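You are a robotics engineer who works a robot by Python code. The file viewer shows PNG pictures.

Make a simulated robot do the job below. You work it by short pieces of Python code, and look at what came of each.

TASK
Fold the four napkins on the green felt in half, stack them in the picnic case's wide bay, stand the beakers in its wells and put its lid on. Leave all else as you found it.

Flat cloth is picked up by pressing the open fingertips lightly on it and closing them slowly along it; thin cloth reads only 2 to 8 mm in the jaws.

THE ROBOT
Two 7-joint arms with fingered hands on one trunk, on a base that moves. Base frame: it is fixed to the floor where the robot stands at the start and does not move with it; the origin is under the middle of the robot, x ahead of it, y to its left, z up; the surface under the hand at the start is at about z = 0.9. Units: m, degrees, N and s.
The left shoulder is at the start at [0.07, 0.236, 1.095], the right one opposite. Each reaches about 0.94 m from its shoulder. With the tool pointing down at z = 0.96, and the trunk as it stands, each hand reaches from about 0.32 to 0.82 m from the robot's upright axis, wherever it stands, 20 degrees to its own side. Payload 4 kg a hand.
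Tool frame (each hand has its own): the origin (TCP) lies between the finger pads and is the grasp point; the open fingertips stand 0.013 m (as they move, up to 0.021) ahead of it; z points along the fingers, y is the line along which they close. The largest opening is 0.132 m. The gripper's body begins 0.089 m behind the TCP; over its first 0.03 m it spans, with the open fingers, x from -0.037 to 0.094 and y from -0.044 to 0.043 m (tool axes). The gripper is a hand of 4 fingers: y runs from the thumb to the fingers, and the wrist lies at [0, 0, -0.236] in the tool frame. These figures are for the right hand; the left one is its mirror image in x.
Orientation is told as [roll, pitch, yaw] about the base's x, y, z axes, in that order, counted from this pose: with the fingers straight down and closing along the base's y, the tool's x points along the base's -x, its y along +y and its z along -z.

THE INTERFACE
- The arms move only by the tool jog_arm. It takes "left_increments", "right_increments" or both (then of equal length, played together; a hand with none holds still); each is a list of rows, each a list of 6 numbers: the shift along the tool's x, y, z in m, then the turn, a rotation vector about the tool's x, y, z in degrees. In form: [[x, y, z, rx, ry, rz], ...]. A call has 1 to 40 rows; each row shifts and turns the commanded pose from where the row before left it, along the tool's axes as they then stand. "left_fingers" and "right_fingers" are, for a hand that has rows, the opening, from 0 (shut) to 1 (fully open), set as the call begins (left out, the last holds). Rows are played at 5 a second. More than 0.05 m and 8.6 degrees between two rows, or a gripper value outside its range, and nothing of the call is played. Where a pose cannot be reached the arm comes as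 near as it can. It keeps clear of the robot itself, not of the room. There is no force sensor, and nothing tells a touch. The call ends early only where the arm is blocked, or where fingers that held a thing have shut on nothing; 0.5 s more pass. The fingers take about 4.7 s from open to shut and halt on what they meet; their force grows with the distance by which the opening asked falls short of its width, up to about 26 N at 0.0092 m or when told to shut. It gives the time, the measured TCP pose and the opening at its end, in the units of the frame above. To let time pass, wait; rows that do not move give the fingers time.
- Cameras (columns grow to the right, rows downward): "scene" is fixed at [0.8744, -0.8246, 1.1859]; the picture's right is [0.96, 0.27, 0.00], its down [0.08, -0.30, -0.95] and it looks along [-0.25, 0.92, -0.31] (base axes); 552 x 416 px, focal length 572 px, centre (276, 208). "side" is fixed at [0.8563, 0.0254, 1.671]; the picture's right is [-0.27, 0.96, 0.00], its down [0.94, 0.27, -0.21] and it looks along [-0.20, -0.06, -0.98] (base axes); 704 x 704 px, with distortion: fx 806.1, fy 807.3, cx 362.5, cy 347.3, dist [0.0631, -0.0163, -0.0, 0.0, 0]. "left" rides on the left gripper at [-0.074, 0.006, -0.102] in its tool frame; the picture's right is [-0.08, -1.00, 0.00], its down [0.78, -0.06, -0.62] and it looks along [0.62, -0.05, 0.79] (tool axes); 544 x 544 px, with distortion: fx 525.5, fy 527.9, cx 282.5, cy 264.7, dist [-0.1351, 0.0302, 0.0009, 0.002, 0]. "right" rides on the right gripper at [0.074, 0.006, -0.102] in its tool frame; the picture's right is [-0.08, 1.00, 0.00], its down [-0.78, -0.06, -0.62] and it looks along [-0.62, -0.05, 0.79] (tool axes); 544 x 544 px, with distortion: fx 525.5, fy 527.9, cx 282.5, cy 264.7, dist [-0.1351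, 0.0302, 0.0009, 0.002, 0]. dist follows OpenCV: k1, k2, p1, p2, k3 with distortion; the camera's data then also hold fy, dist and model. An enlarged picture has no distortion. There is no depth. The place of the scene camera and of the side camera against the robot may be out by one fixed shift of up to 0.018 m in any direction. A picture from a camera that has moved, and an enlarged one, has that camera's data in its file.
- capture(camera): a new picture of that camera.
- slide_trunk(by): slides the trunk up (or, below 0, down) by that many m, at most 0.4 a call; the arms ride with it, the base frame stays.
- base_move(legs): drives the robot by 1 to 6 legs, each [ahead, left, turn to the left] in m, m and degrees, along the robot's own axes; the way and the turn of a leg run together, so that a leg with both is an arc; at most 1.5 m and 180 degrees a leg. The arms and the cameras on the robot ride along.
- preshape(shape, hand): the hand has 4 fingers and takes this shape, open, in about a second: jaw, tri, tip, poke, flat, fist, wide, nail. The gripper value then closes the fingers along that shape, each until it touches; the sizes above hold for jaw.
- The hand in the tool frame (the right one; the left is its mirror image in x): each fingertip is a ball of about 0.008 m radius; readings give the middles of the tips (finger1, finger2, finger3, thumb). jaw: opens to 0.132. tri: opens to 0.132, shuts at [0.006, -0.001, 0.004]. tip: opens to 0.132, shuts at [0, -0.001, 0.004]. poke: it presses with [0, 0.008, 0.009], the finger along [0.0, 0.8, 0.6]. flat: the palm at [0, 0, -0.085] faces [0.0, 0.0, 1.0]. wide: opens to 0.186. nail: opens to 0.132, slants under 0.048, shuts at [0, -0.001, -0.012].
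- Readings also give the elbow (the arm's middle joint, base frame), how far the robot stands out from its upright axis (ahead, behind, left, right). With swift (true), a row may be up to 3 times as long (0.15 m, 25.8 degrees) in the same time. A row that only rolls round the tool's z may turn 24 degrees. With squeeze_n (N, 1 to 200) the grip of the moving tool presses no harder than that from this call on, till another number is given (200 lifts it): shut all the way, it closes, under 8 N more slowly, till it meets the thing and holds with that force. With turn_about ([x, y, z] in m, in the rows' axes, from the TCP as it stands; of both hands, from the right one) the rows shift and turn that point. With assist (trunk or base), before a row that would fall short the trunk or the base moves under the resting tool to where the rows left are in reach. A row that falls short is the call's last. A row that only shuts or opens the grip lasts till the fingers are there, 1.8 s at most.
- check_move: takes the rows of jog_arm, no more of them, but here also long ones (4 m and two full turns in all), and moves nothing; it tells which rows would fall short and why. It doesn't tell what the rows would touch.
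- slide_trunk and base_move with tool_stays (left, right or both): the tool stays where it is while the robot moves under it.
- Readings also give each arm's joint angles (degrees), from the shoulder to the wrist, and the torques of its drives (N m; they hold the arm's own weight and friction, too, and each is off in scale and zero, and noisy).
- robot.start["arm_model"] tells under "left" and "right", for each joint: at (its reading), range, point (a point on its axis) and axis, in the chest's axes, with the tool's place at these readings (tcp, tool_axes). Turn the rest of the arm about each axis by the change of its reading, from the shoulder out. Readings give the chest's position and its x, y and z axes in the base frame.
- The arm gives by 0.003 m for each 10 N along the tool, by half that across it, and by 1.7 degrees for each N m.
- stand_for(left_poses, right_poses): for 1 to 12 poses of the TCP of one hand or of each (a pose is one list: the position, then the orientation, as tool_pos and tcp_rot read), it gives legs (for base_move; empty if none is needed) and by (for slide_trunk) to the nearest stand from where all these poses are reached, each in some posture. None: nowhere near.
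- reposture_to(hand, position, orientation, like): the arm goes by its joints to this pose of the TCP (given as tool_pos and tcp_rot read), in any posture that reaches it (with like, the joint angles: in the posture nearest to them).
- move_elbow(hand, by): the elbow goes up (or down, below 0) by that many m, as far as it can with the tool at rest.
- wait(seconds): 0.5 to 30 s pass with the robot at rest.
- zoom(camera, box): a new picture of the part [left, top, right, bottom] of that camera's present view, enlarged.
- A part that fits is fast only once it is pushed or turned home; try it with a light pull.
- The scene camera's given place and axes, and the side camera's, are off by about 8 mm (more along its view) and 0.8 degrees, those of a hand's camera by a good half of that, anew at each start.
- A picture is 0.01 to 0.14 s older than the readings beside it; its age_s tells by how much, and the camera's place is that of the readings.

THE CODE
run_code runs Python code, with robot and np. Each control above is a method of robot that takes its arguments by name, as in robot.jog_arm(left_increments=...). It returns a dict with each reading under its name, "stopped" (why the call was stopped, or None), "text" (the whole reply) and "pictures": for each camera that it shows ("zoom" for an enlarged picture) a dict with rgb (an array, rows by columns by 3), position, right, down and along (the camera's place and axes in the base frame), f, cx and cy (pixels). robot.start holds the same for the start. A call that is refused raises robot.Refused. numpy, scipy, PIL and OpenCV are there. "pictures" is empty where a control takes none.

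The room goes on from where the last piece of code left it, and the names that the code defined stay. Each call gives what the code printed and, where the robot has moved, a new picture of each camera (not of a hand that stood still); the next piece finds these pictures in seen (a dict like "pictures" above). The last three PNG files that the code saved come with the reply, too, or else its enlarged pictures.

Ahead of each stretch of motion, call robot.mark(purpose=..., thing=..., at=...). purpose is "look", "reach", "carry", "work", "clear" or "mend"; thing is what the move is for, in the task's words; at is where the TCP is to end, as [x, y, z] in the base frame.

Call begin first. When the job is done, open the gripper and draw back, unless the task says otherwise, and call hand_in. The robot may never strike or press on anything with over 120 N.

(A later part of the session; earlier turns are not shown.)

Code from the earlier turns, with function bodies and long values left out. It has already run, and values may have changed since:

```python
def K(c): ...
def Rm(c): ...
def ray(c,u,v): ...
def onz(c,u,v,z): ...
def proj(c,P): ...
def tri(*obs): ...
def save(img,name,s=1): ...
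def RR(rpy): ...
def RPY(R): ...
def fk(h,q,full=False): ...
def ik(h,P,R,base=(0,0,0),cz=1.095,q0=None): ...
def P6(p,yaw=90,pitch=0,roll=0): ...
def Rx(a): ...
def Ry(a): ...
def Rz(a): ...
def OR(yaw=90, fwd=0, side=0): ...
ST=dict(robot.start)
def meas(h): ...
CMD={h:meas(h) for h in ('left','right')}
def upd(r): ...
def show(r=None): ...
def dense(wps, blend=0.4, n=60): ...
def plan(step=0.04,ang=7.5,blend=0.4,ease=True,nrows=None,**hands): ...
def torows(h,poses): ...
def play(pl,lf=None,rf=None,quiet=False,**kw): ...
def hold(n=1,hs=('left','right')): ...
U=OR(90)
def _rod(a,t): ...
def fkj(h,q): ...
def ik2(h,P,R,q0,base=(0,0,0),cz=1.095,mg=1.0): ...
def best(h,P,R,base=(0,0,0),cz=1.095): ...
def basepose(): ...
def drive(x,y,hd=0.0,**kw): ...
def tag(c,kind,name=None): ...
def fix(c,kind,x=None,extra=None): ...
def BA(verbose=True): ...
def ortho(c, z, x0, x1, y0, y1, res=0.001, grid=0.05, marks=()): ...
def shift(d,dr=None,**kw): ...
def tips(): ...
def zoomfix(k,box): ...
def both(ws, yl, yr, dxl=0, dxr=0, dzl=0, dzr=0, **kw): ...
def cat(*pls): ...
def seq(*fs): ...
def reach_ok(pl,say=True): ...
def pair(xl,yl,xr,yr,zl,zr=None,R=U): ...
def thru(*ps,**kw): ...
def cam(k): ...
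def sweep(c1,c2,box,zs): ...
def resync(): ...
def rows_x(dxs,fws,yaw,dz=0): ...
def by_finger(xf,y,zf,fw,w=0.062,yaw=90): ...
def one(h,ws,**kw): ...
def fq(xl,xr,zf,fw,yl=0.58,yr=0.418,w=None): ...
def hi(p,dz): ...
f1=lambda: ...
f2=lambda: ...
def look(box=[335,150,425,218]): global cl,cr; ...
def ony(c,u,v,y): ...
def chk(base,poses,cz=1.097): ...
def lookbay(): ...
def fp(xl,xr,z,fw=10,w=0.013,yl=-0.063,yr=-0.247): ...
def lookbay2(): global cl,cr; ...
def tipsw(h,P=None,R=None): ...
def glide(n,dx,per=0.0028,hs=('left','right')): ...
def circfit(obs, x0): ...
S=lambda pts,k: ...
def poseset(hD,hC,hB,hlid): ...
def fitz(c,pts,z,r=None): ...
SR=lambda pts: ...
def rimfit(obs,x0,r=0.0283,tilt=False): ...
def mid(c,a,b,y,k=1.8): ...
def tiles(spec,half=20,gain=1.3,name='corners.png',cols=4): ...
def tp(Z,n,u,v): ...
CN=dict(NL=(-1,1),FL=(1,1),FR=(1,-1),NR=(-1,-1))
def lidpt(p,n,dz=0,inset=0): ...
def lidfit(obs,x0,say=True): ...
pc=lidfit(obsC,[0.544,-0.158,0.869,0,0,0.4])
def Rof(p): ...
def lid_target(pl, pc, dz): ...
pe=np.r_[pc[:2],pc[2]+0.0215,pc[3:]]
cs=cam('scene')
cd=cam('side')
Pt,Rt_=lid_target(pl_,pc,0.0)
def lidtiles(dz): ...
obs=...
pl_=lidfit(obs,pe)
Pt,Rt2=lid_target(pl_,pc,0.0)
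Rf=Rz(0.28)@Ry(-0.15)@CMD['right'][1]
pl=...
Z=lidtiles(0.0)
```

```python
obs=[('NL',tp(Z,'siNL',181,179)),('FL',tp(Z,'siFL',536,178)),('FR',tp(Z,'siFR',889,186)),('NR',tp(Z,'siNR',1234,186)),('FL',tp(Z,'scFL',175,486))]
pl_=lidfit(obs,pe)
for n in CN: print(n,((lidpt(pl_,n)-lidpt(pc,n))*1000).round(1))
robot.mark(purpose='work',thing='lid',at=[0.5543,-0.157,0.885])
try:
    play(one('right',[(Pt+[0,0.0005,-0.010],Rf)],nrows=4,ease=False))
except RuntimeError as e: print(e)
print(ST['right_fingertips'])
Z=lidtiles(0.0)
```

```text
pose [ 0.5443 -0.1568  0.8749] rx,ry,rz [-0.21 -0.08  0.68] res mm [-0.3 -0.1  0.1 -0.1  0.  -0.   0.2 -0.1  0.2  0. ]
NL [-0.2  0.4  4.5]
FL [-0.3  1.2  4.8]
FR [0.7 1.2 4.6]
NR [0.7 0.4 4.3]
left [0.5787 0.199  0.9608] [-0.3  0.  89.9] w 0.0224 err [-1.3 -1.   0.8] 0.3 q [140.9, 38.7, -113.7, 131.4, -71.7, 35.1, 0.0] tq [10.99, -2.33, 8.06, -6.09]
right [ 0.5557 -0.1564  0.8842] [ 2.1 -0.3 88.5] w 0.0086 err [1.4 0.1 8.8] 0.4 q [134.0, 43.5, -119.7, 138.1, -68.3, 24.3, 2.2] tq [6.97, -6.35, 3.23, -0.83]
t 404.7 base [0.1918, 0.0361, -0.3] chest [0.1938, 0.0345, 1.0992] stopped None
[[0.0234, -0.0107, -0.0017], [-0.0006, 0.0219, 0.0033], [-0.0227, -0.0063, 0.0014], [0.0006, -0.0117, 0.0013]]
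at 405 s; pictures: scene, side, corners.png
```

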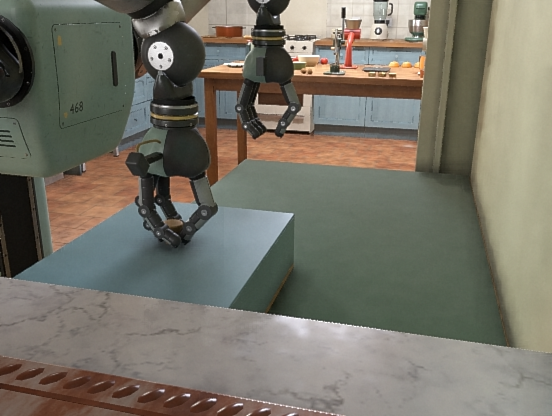

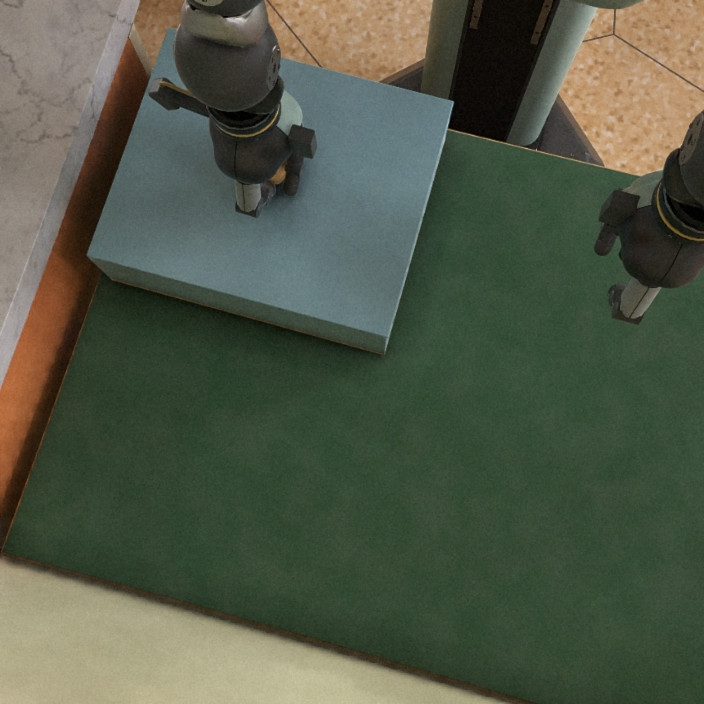

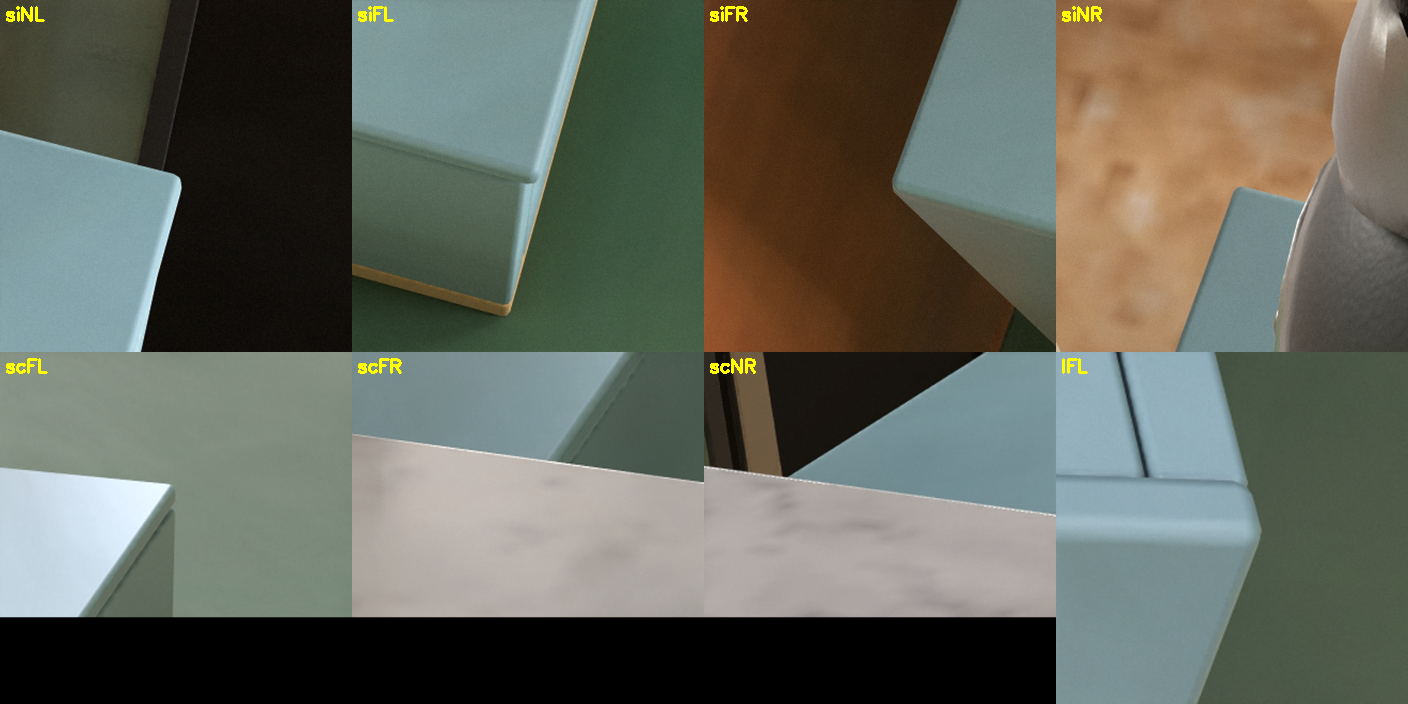

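```python
robot.mark(purpose='clear',thing='lid',at=[0.56,-0.20,0.99])
play(one('right',[(Pt+[0,0.0005,-0.0003],Rf)],nrows=2,ease=False),quiet=True)
try:
    play(one('right',[(Pt+[-0.003,0.0005,0.001],Rf)],nrows=7,ease=False),rf=0.062/0.132)
except RuntimeError as e: print(e)
print(ST['right_fingertips'])
look([80,160,280,310])
```

```text
left [0.579  0.1991 0.961 ] [-0.2  0.  89.9] w 0.0224 err [-1.  -0.9  1. ] 0.2 q [141.0, 38.8, -113.6, 131.4, -71.7, 35.2, 0.1] tq [11.4, -1.85, 7.78, -5.61]
right [ 0.5515 -0.1564  0.8873] [ 2.4 -0.3 88.5] w 0.0647 err [0.2 0.1 0.9] 0.2 q [134.5, 44.0, -119.1, 138.8, -68.6, 25.2, 2.7] tq [11.99, -4.63, 6.2, -2.92]
t 410.2 base [0.1918, 0.0362, -0.3] chest [0.1946, 0.0347, 1.0991] stopped None
[[0.0232, 0.039, 0.0054], [-0.0004, 0.0386, 0.0047], [-0.0234, 0.0391, 0.0052], [-0.0002, -0.0432, 0.0035]]
at 410 s; pictures: scene, right, side, hands.png, z.png
```

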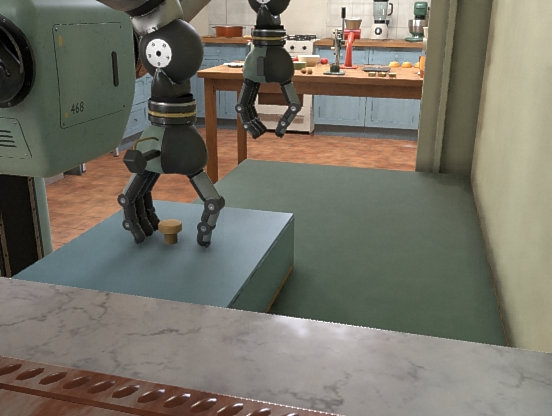

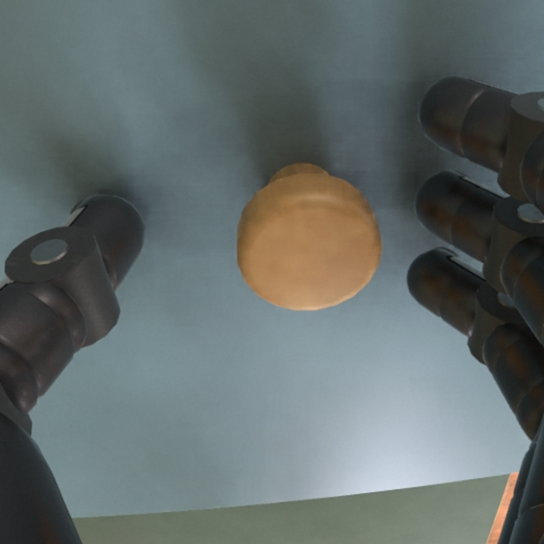

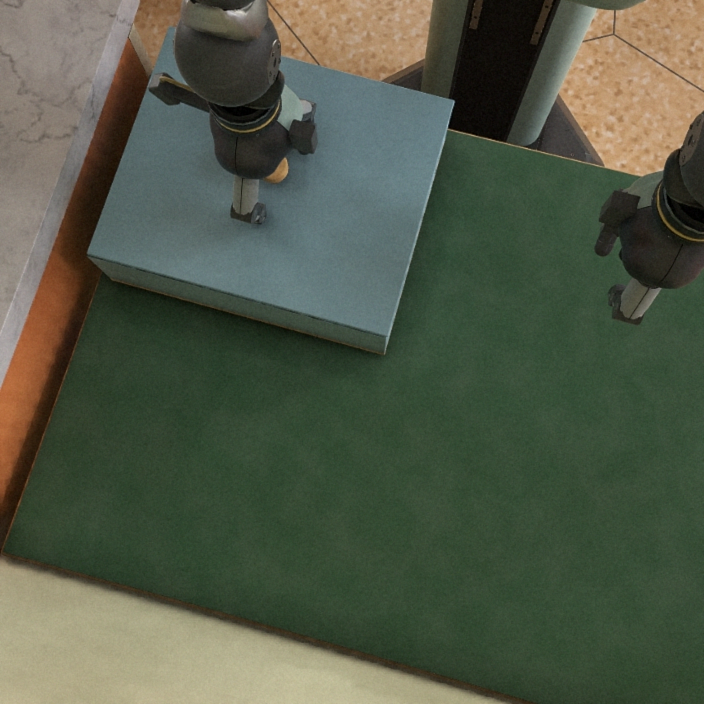

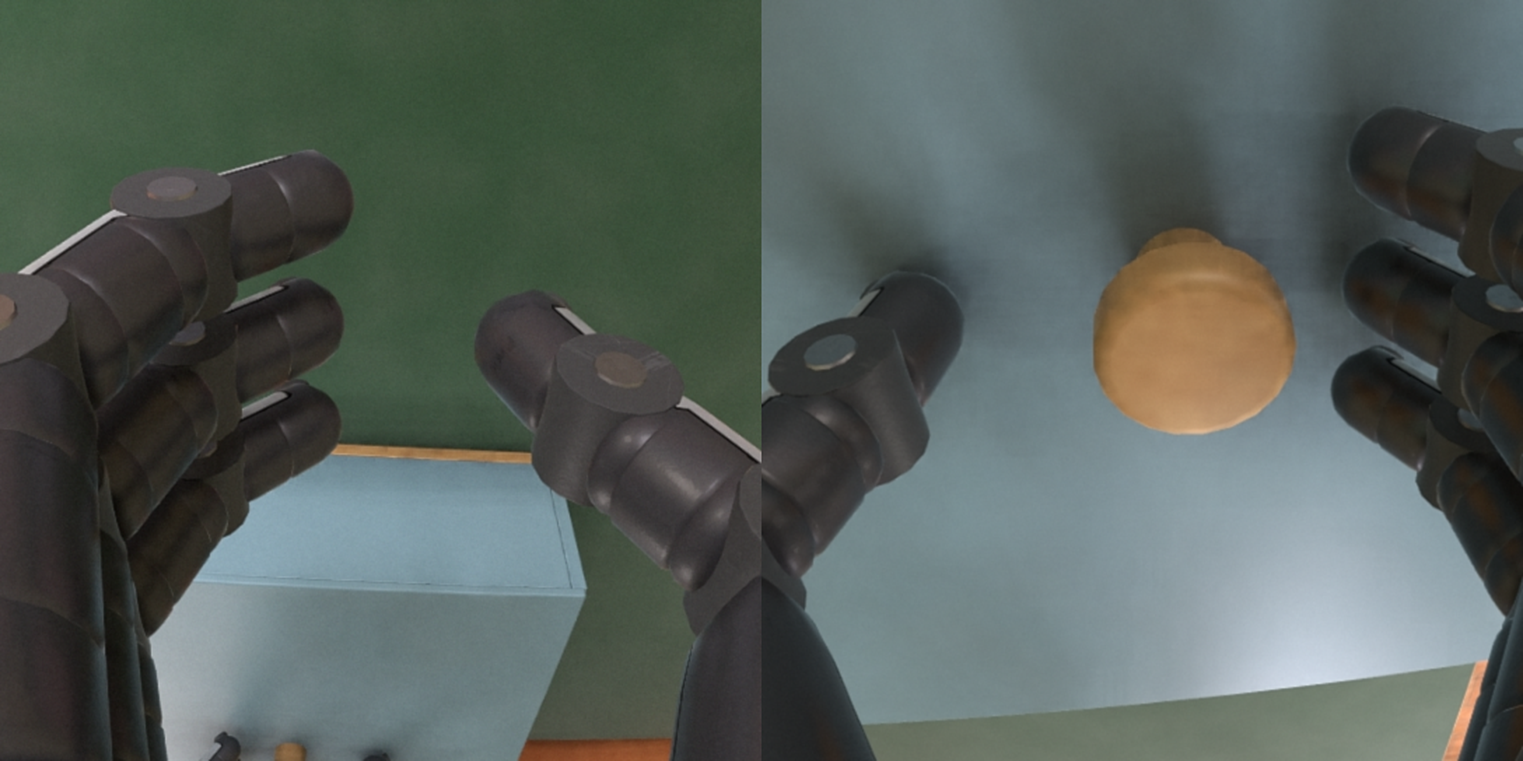

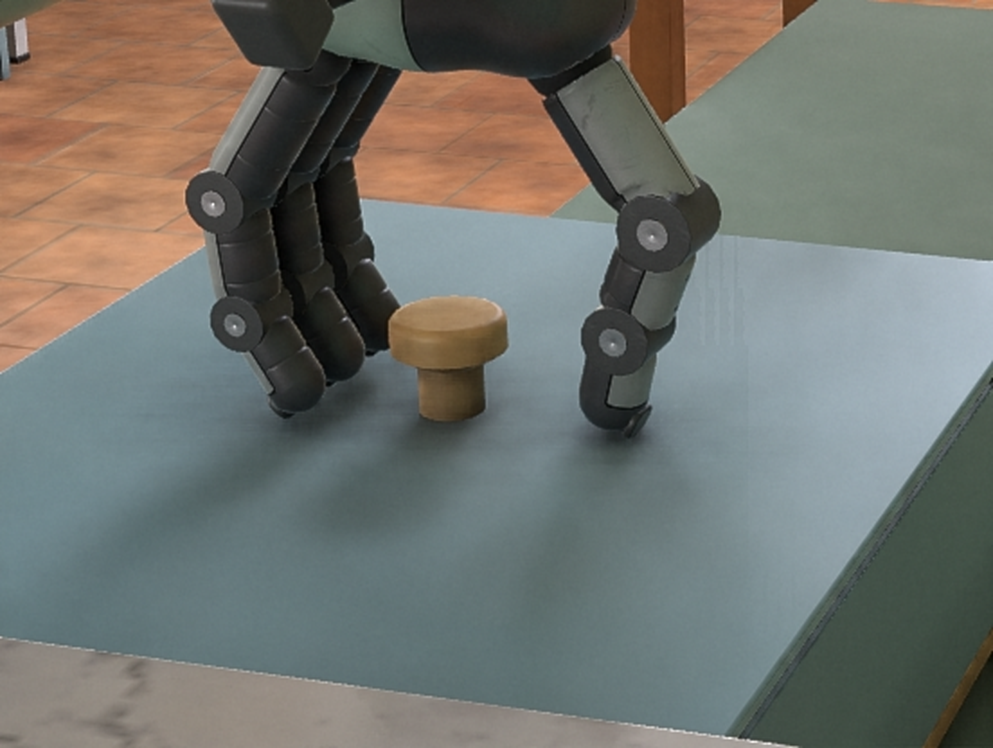

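```python
robot.mark(purpose='clear',thing='lid',at=[0.57,-0.20,1.04])
pl=plan(right=[([0.552,-0.157,0.94],Rf),([0.57,-0.20,1.04],U)],left=[([0.58,0.20,1.0],U),([0.58,0.20,1.04],U)],step=0.03,blend=0.5)
if reach_ok(pl): play(pl,lf=0.065/0.132)
Z=lidtiles(0.0)
look([0,130,400,330])
```

```text
left [0.5792 0.1995 1.0412] [-0.2  0.  89.8] w 0.064 err [-0.8 -0.5  1.2] 0.3 q [152.3, 36.3, -115.1, 124.4, -74.9, 48.0, -6.7] tq [9.74, -1.45, 7.32, -6.83]
right [ 0.5706 -0.1997  1.0409] [ 0.   0.  89.7] w 0.0627 err [0.6 0.3 0.9] 0.3 q [157.8, 45.2, -121.7, 126.8, -81.3, 47.4, -17.8] tq [9.54, -7.47, 6.31, -5.01]
t 412.2 base [0.1918, 0.0362, -0.3] chest [0.1944, 0.0346, 1.0989] stopped None
at 412 s; pictures: scene, right, left, side, corners.png, hands.png, z.png
```

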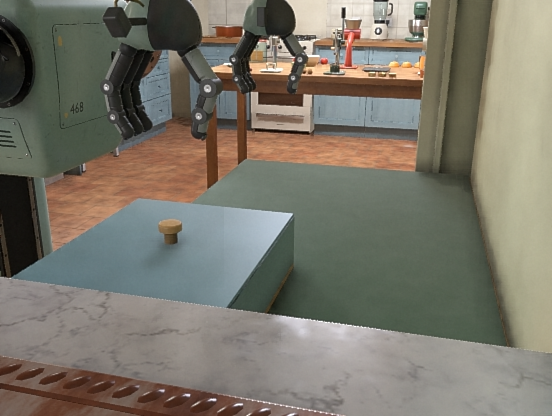

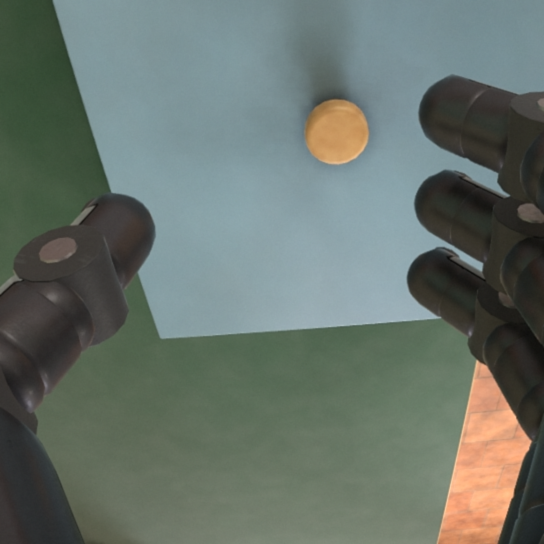

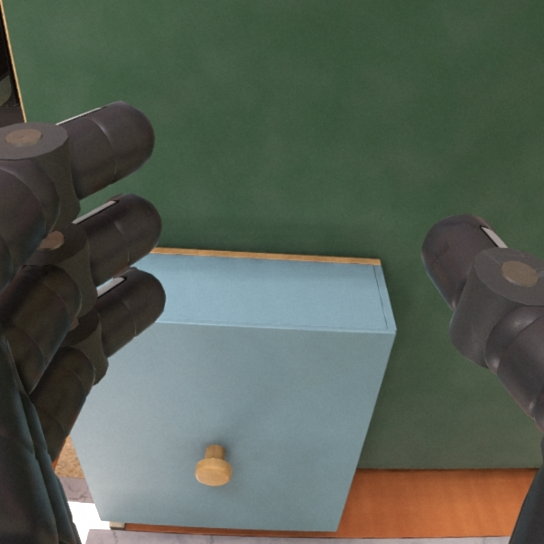

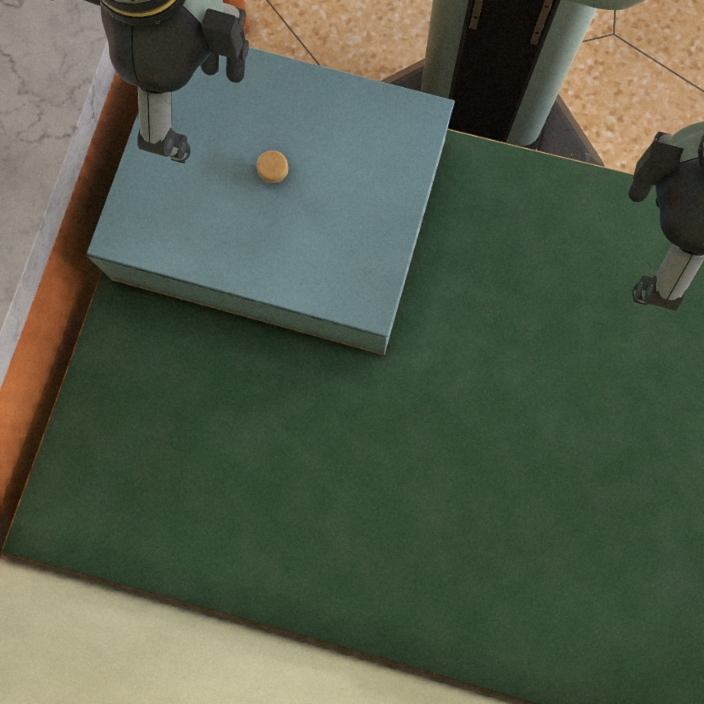

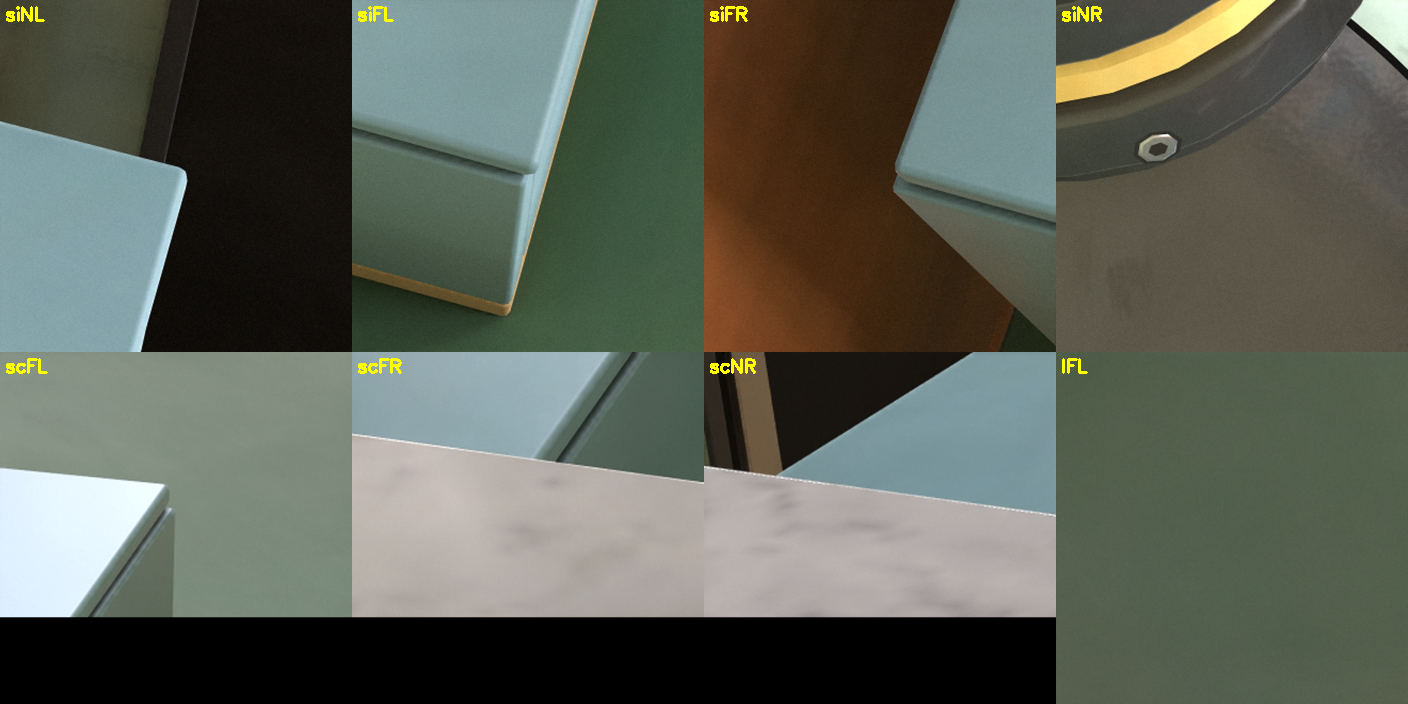

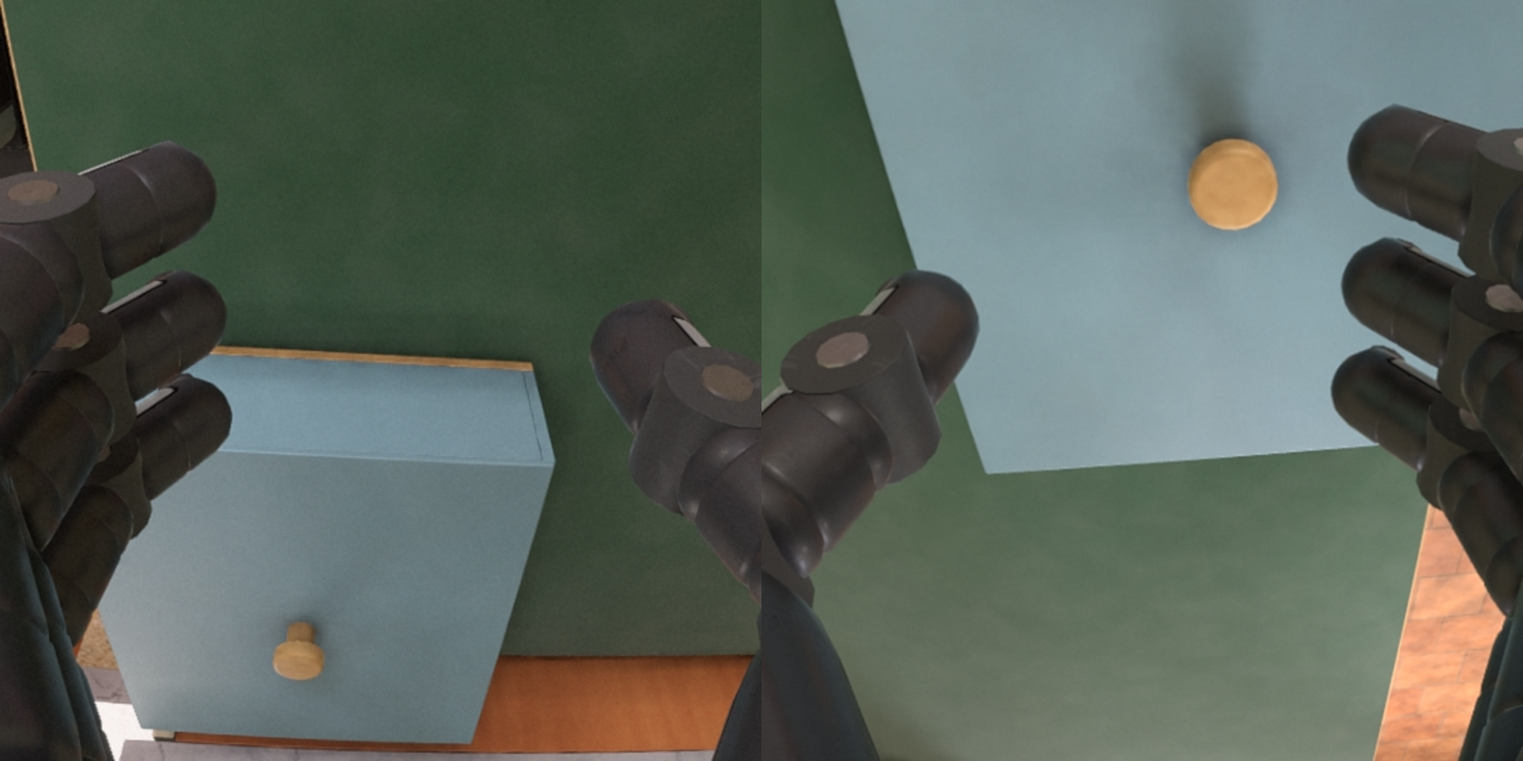

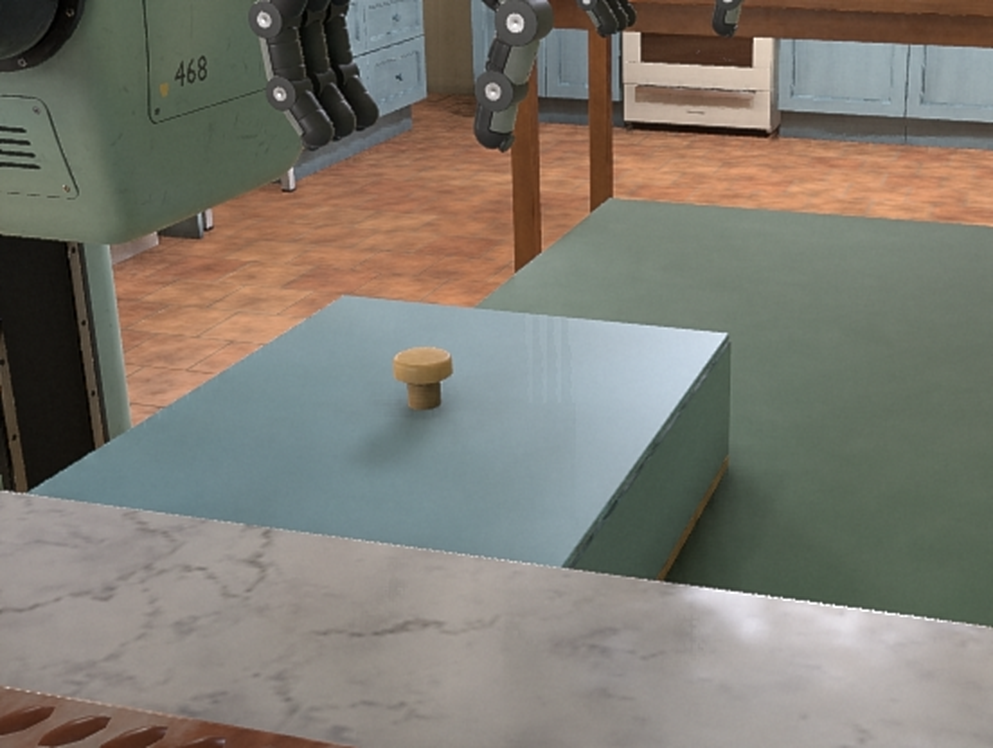

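```python
Z2=tiles(dict(scNL=('scene',138,199)),half=18,gain=1.1,name='c2.png')
obs=[('NL',tp(Z,'siNL',187,170)),('FL',tp(Z,'siFL',538,168)),('FR',tp(Z,'siFR',893,169)),('FL',tp(Z,'scFL',168,485)),('NL',(zoomfix('scene',[0,130,400,330]),342/1.8,295/1.8))]
pl_=lidfit(obs,pe)
for n in CN: print(n,((lidpt(pl_,n)-lidpt(pc,n))*1000).round(1))
```

```text
pose [ 0.5423 -0.1568  0.8753] rx,ry,rz [-0.28  0.03  0.59] res mm [-0.4 -0.6  0.2 -0.5  0.  -0.  -0.   0.1  1.1  0.2]
NL [-2.   0.7  5. ]
FL [-2.   1.   4.8]
FR [-1.6  1.   4.9]
NR [-1.6  0.7  5.1]
at 412 s; pictures: c2.png
```

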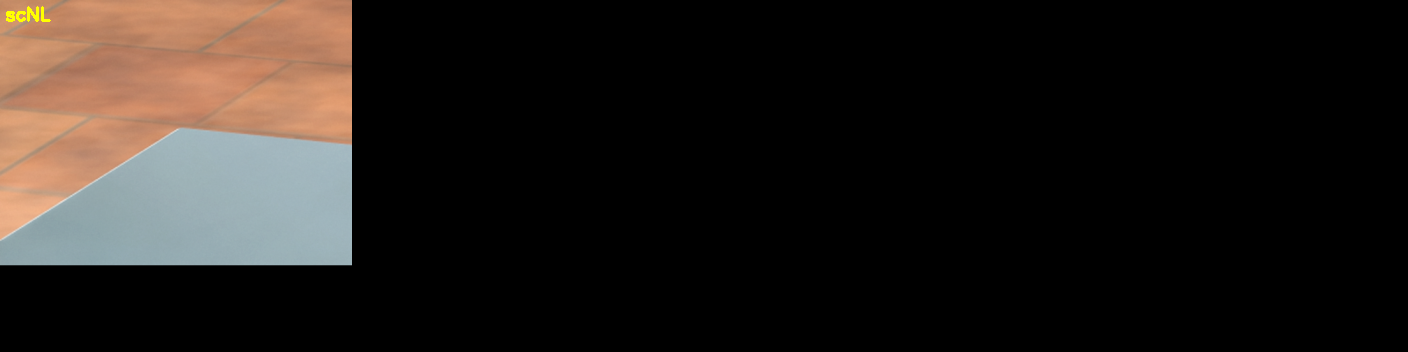

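Request:
hand_in()

```text
Handed in.
```

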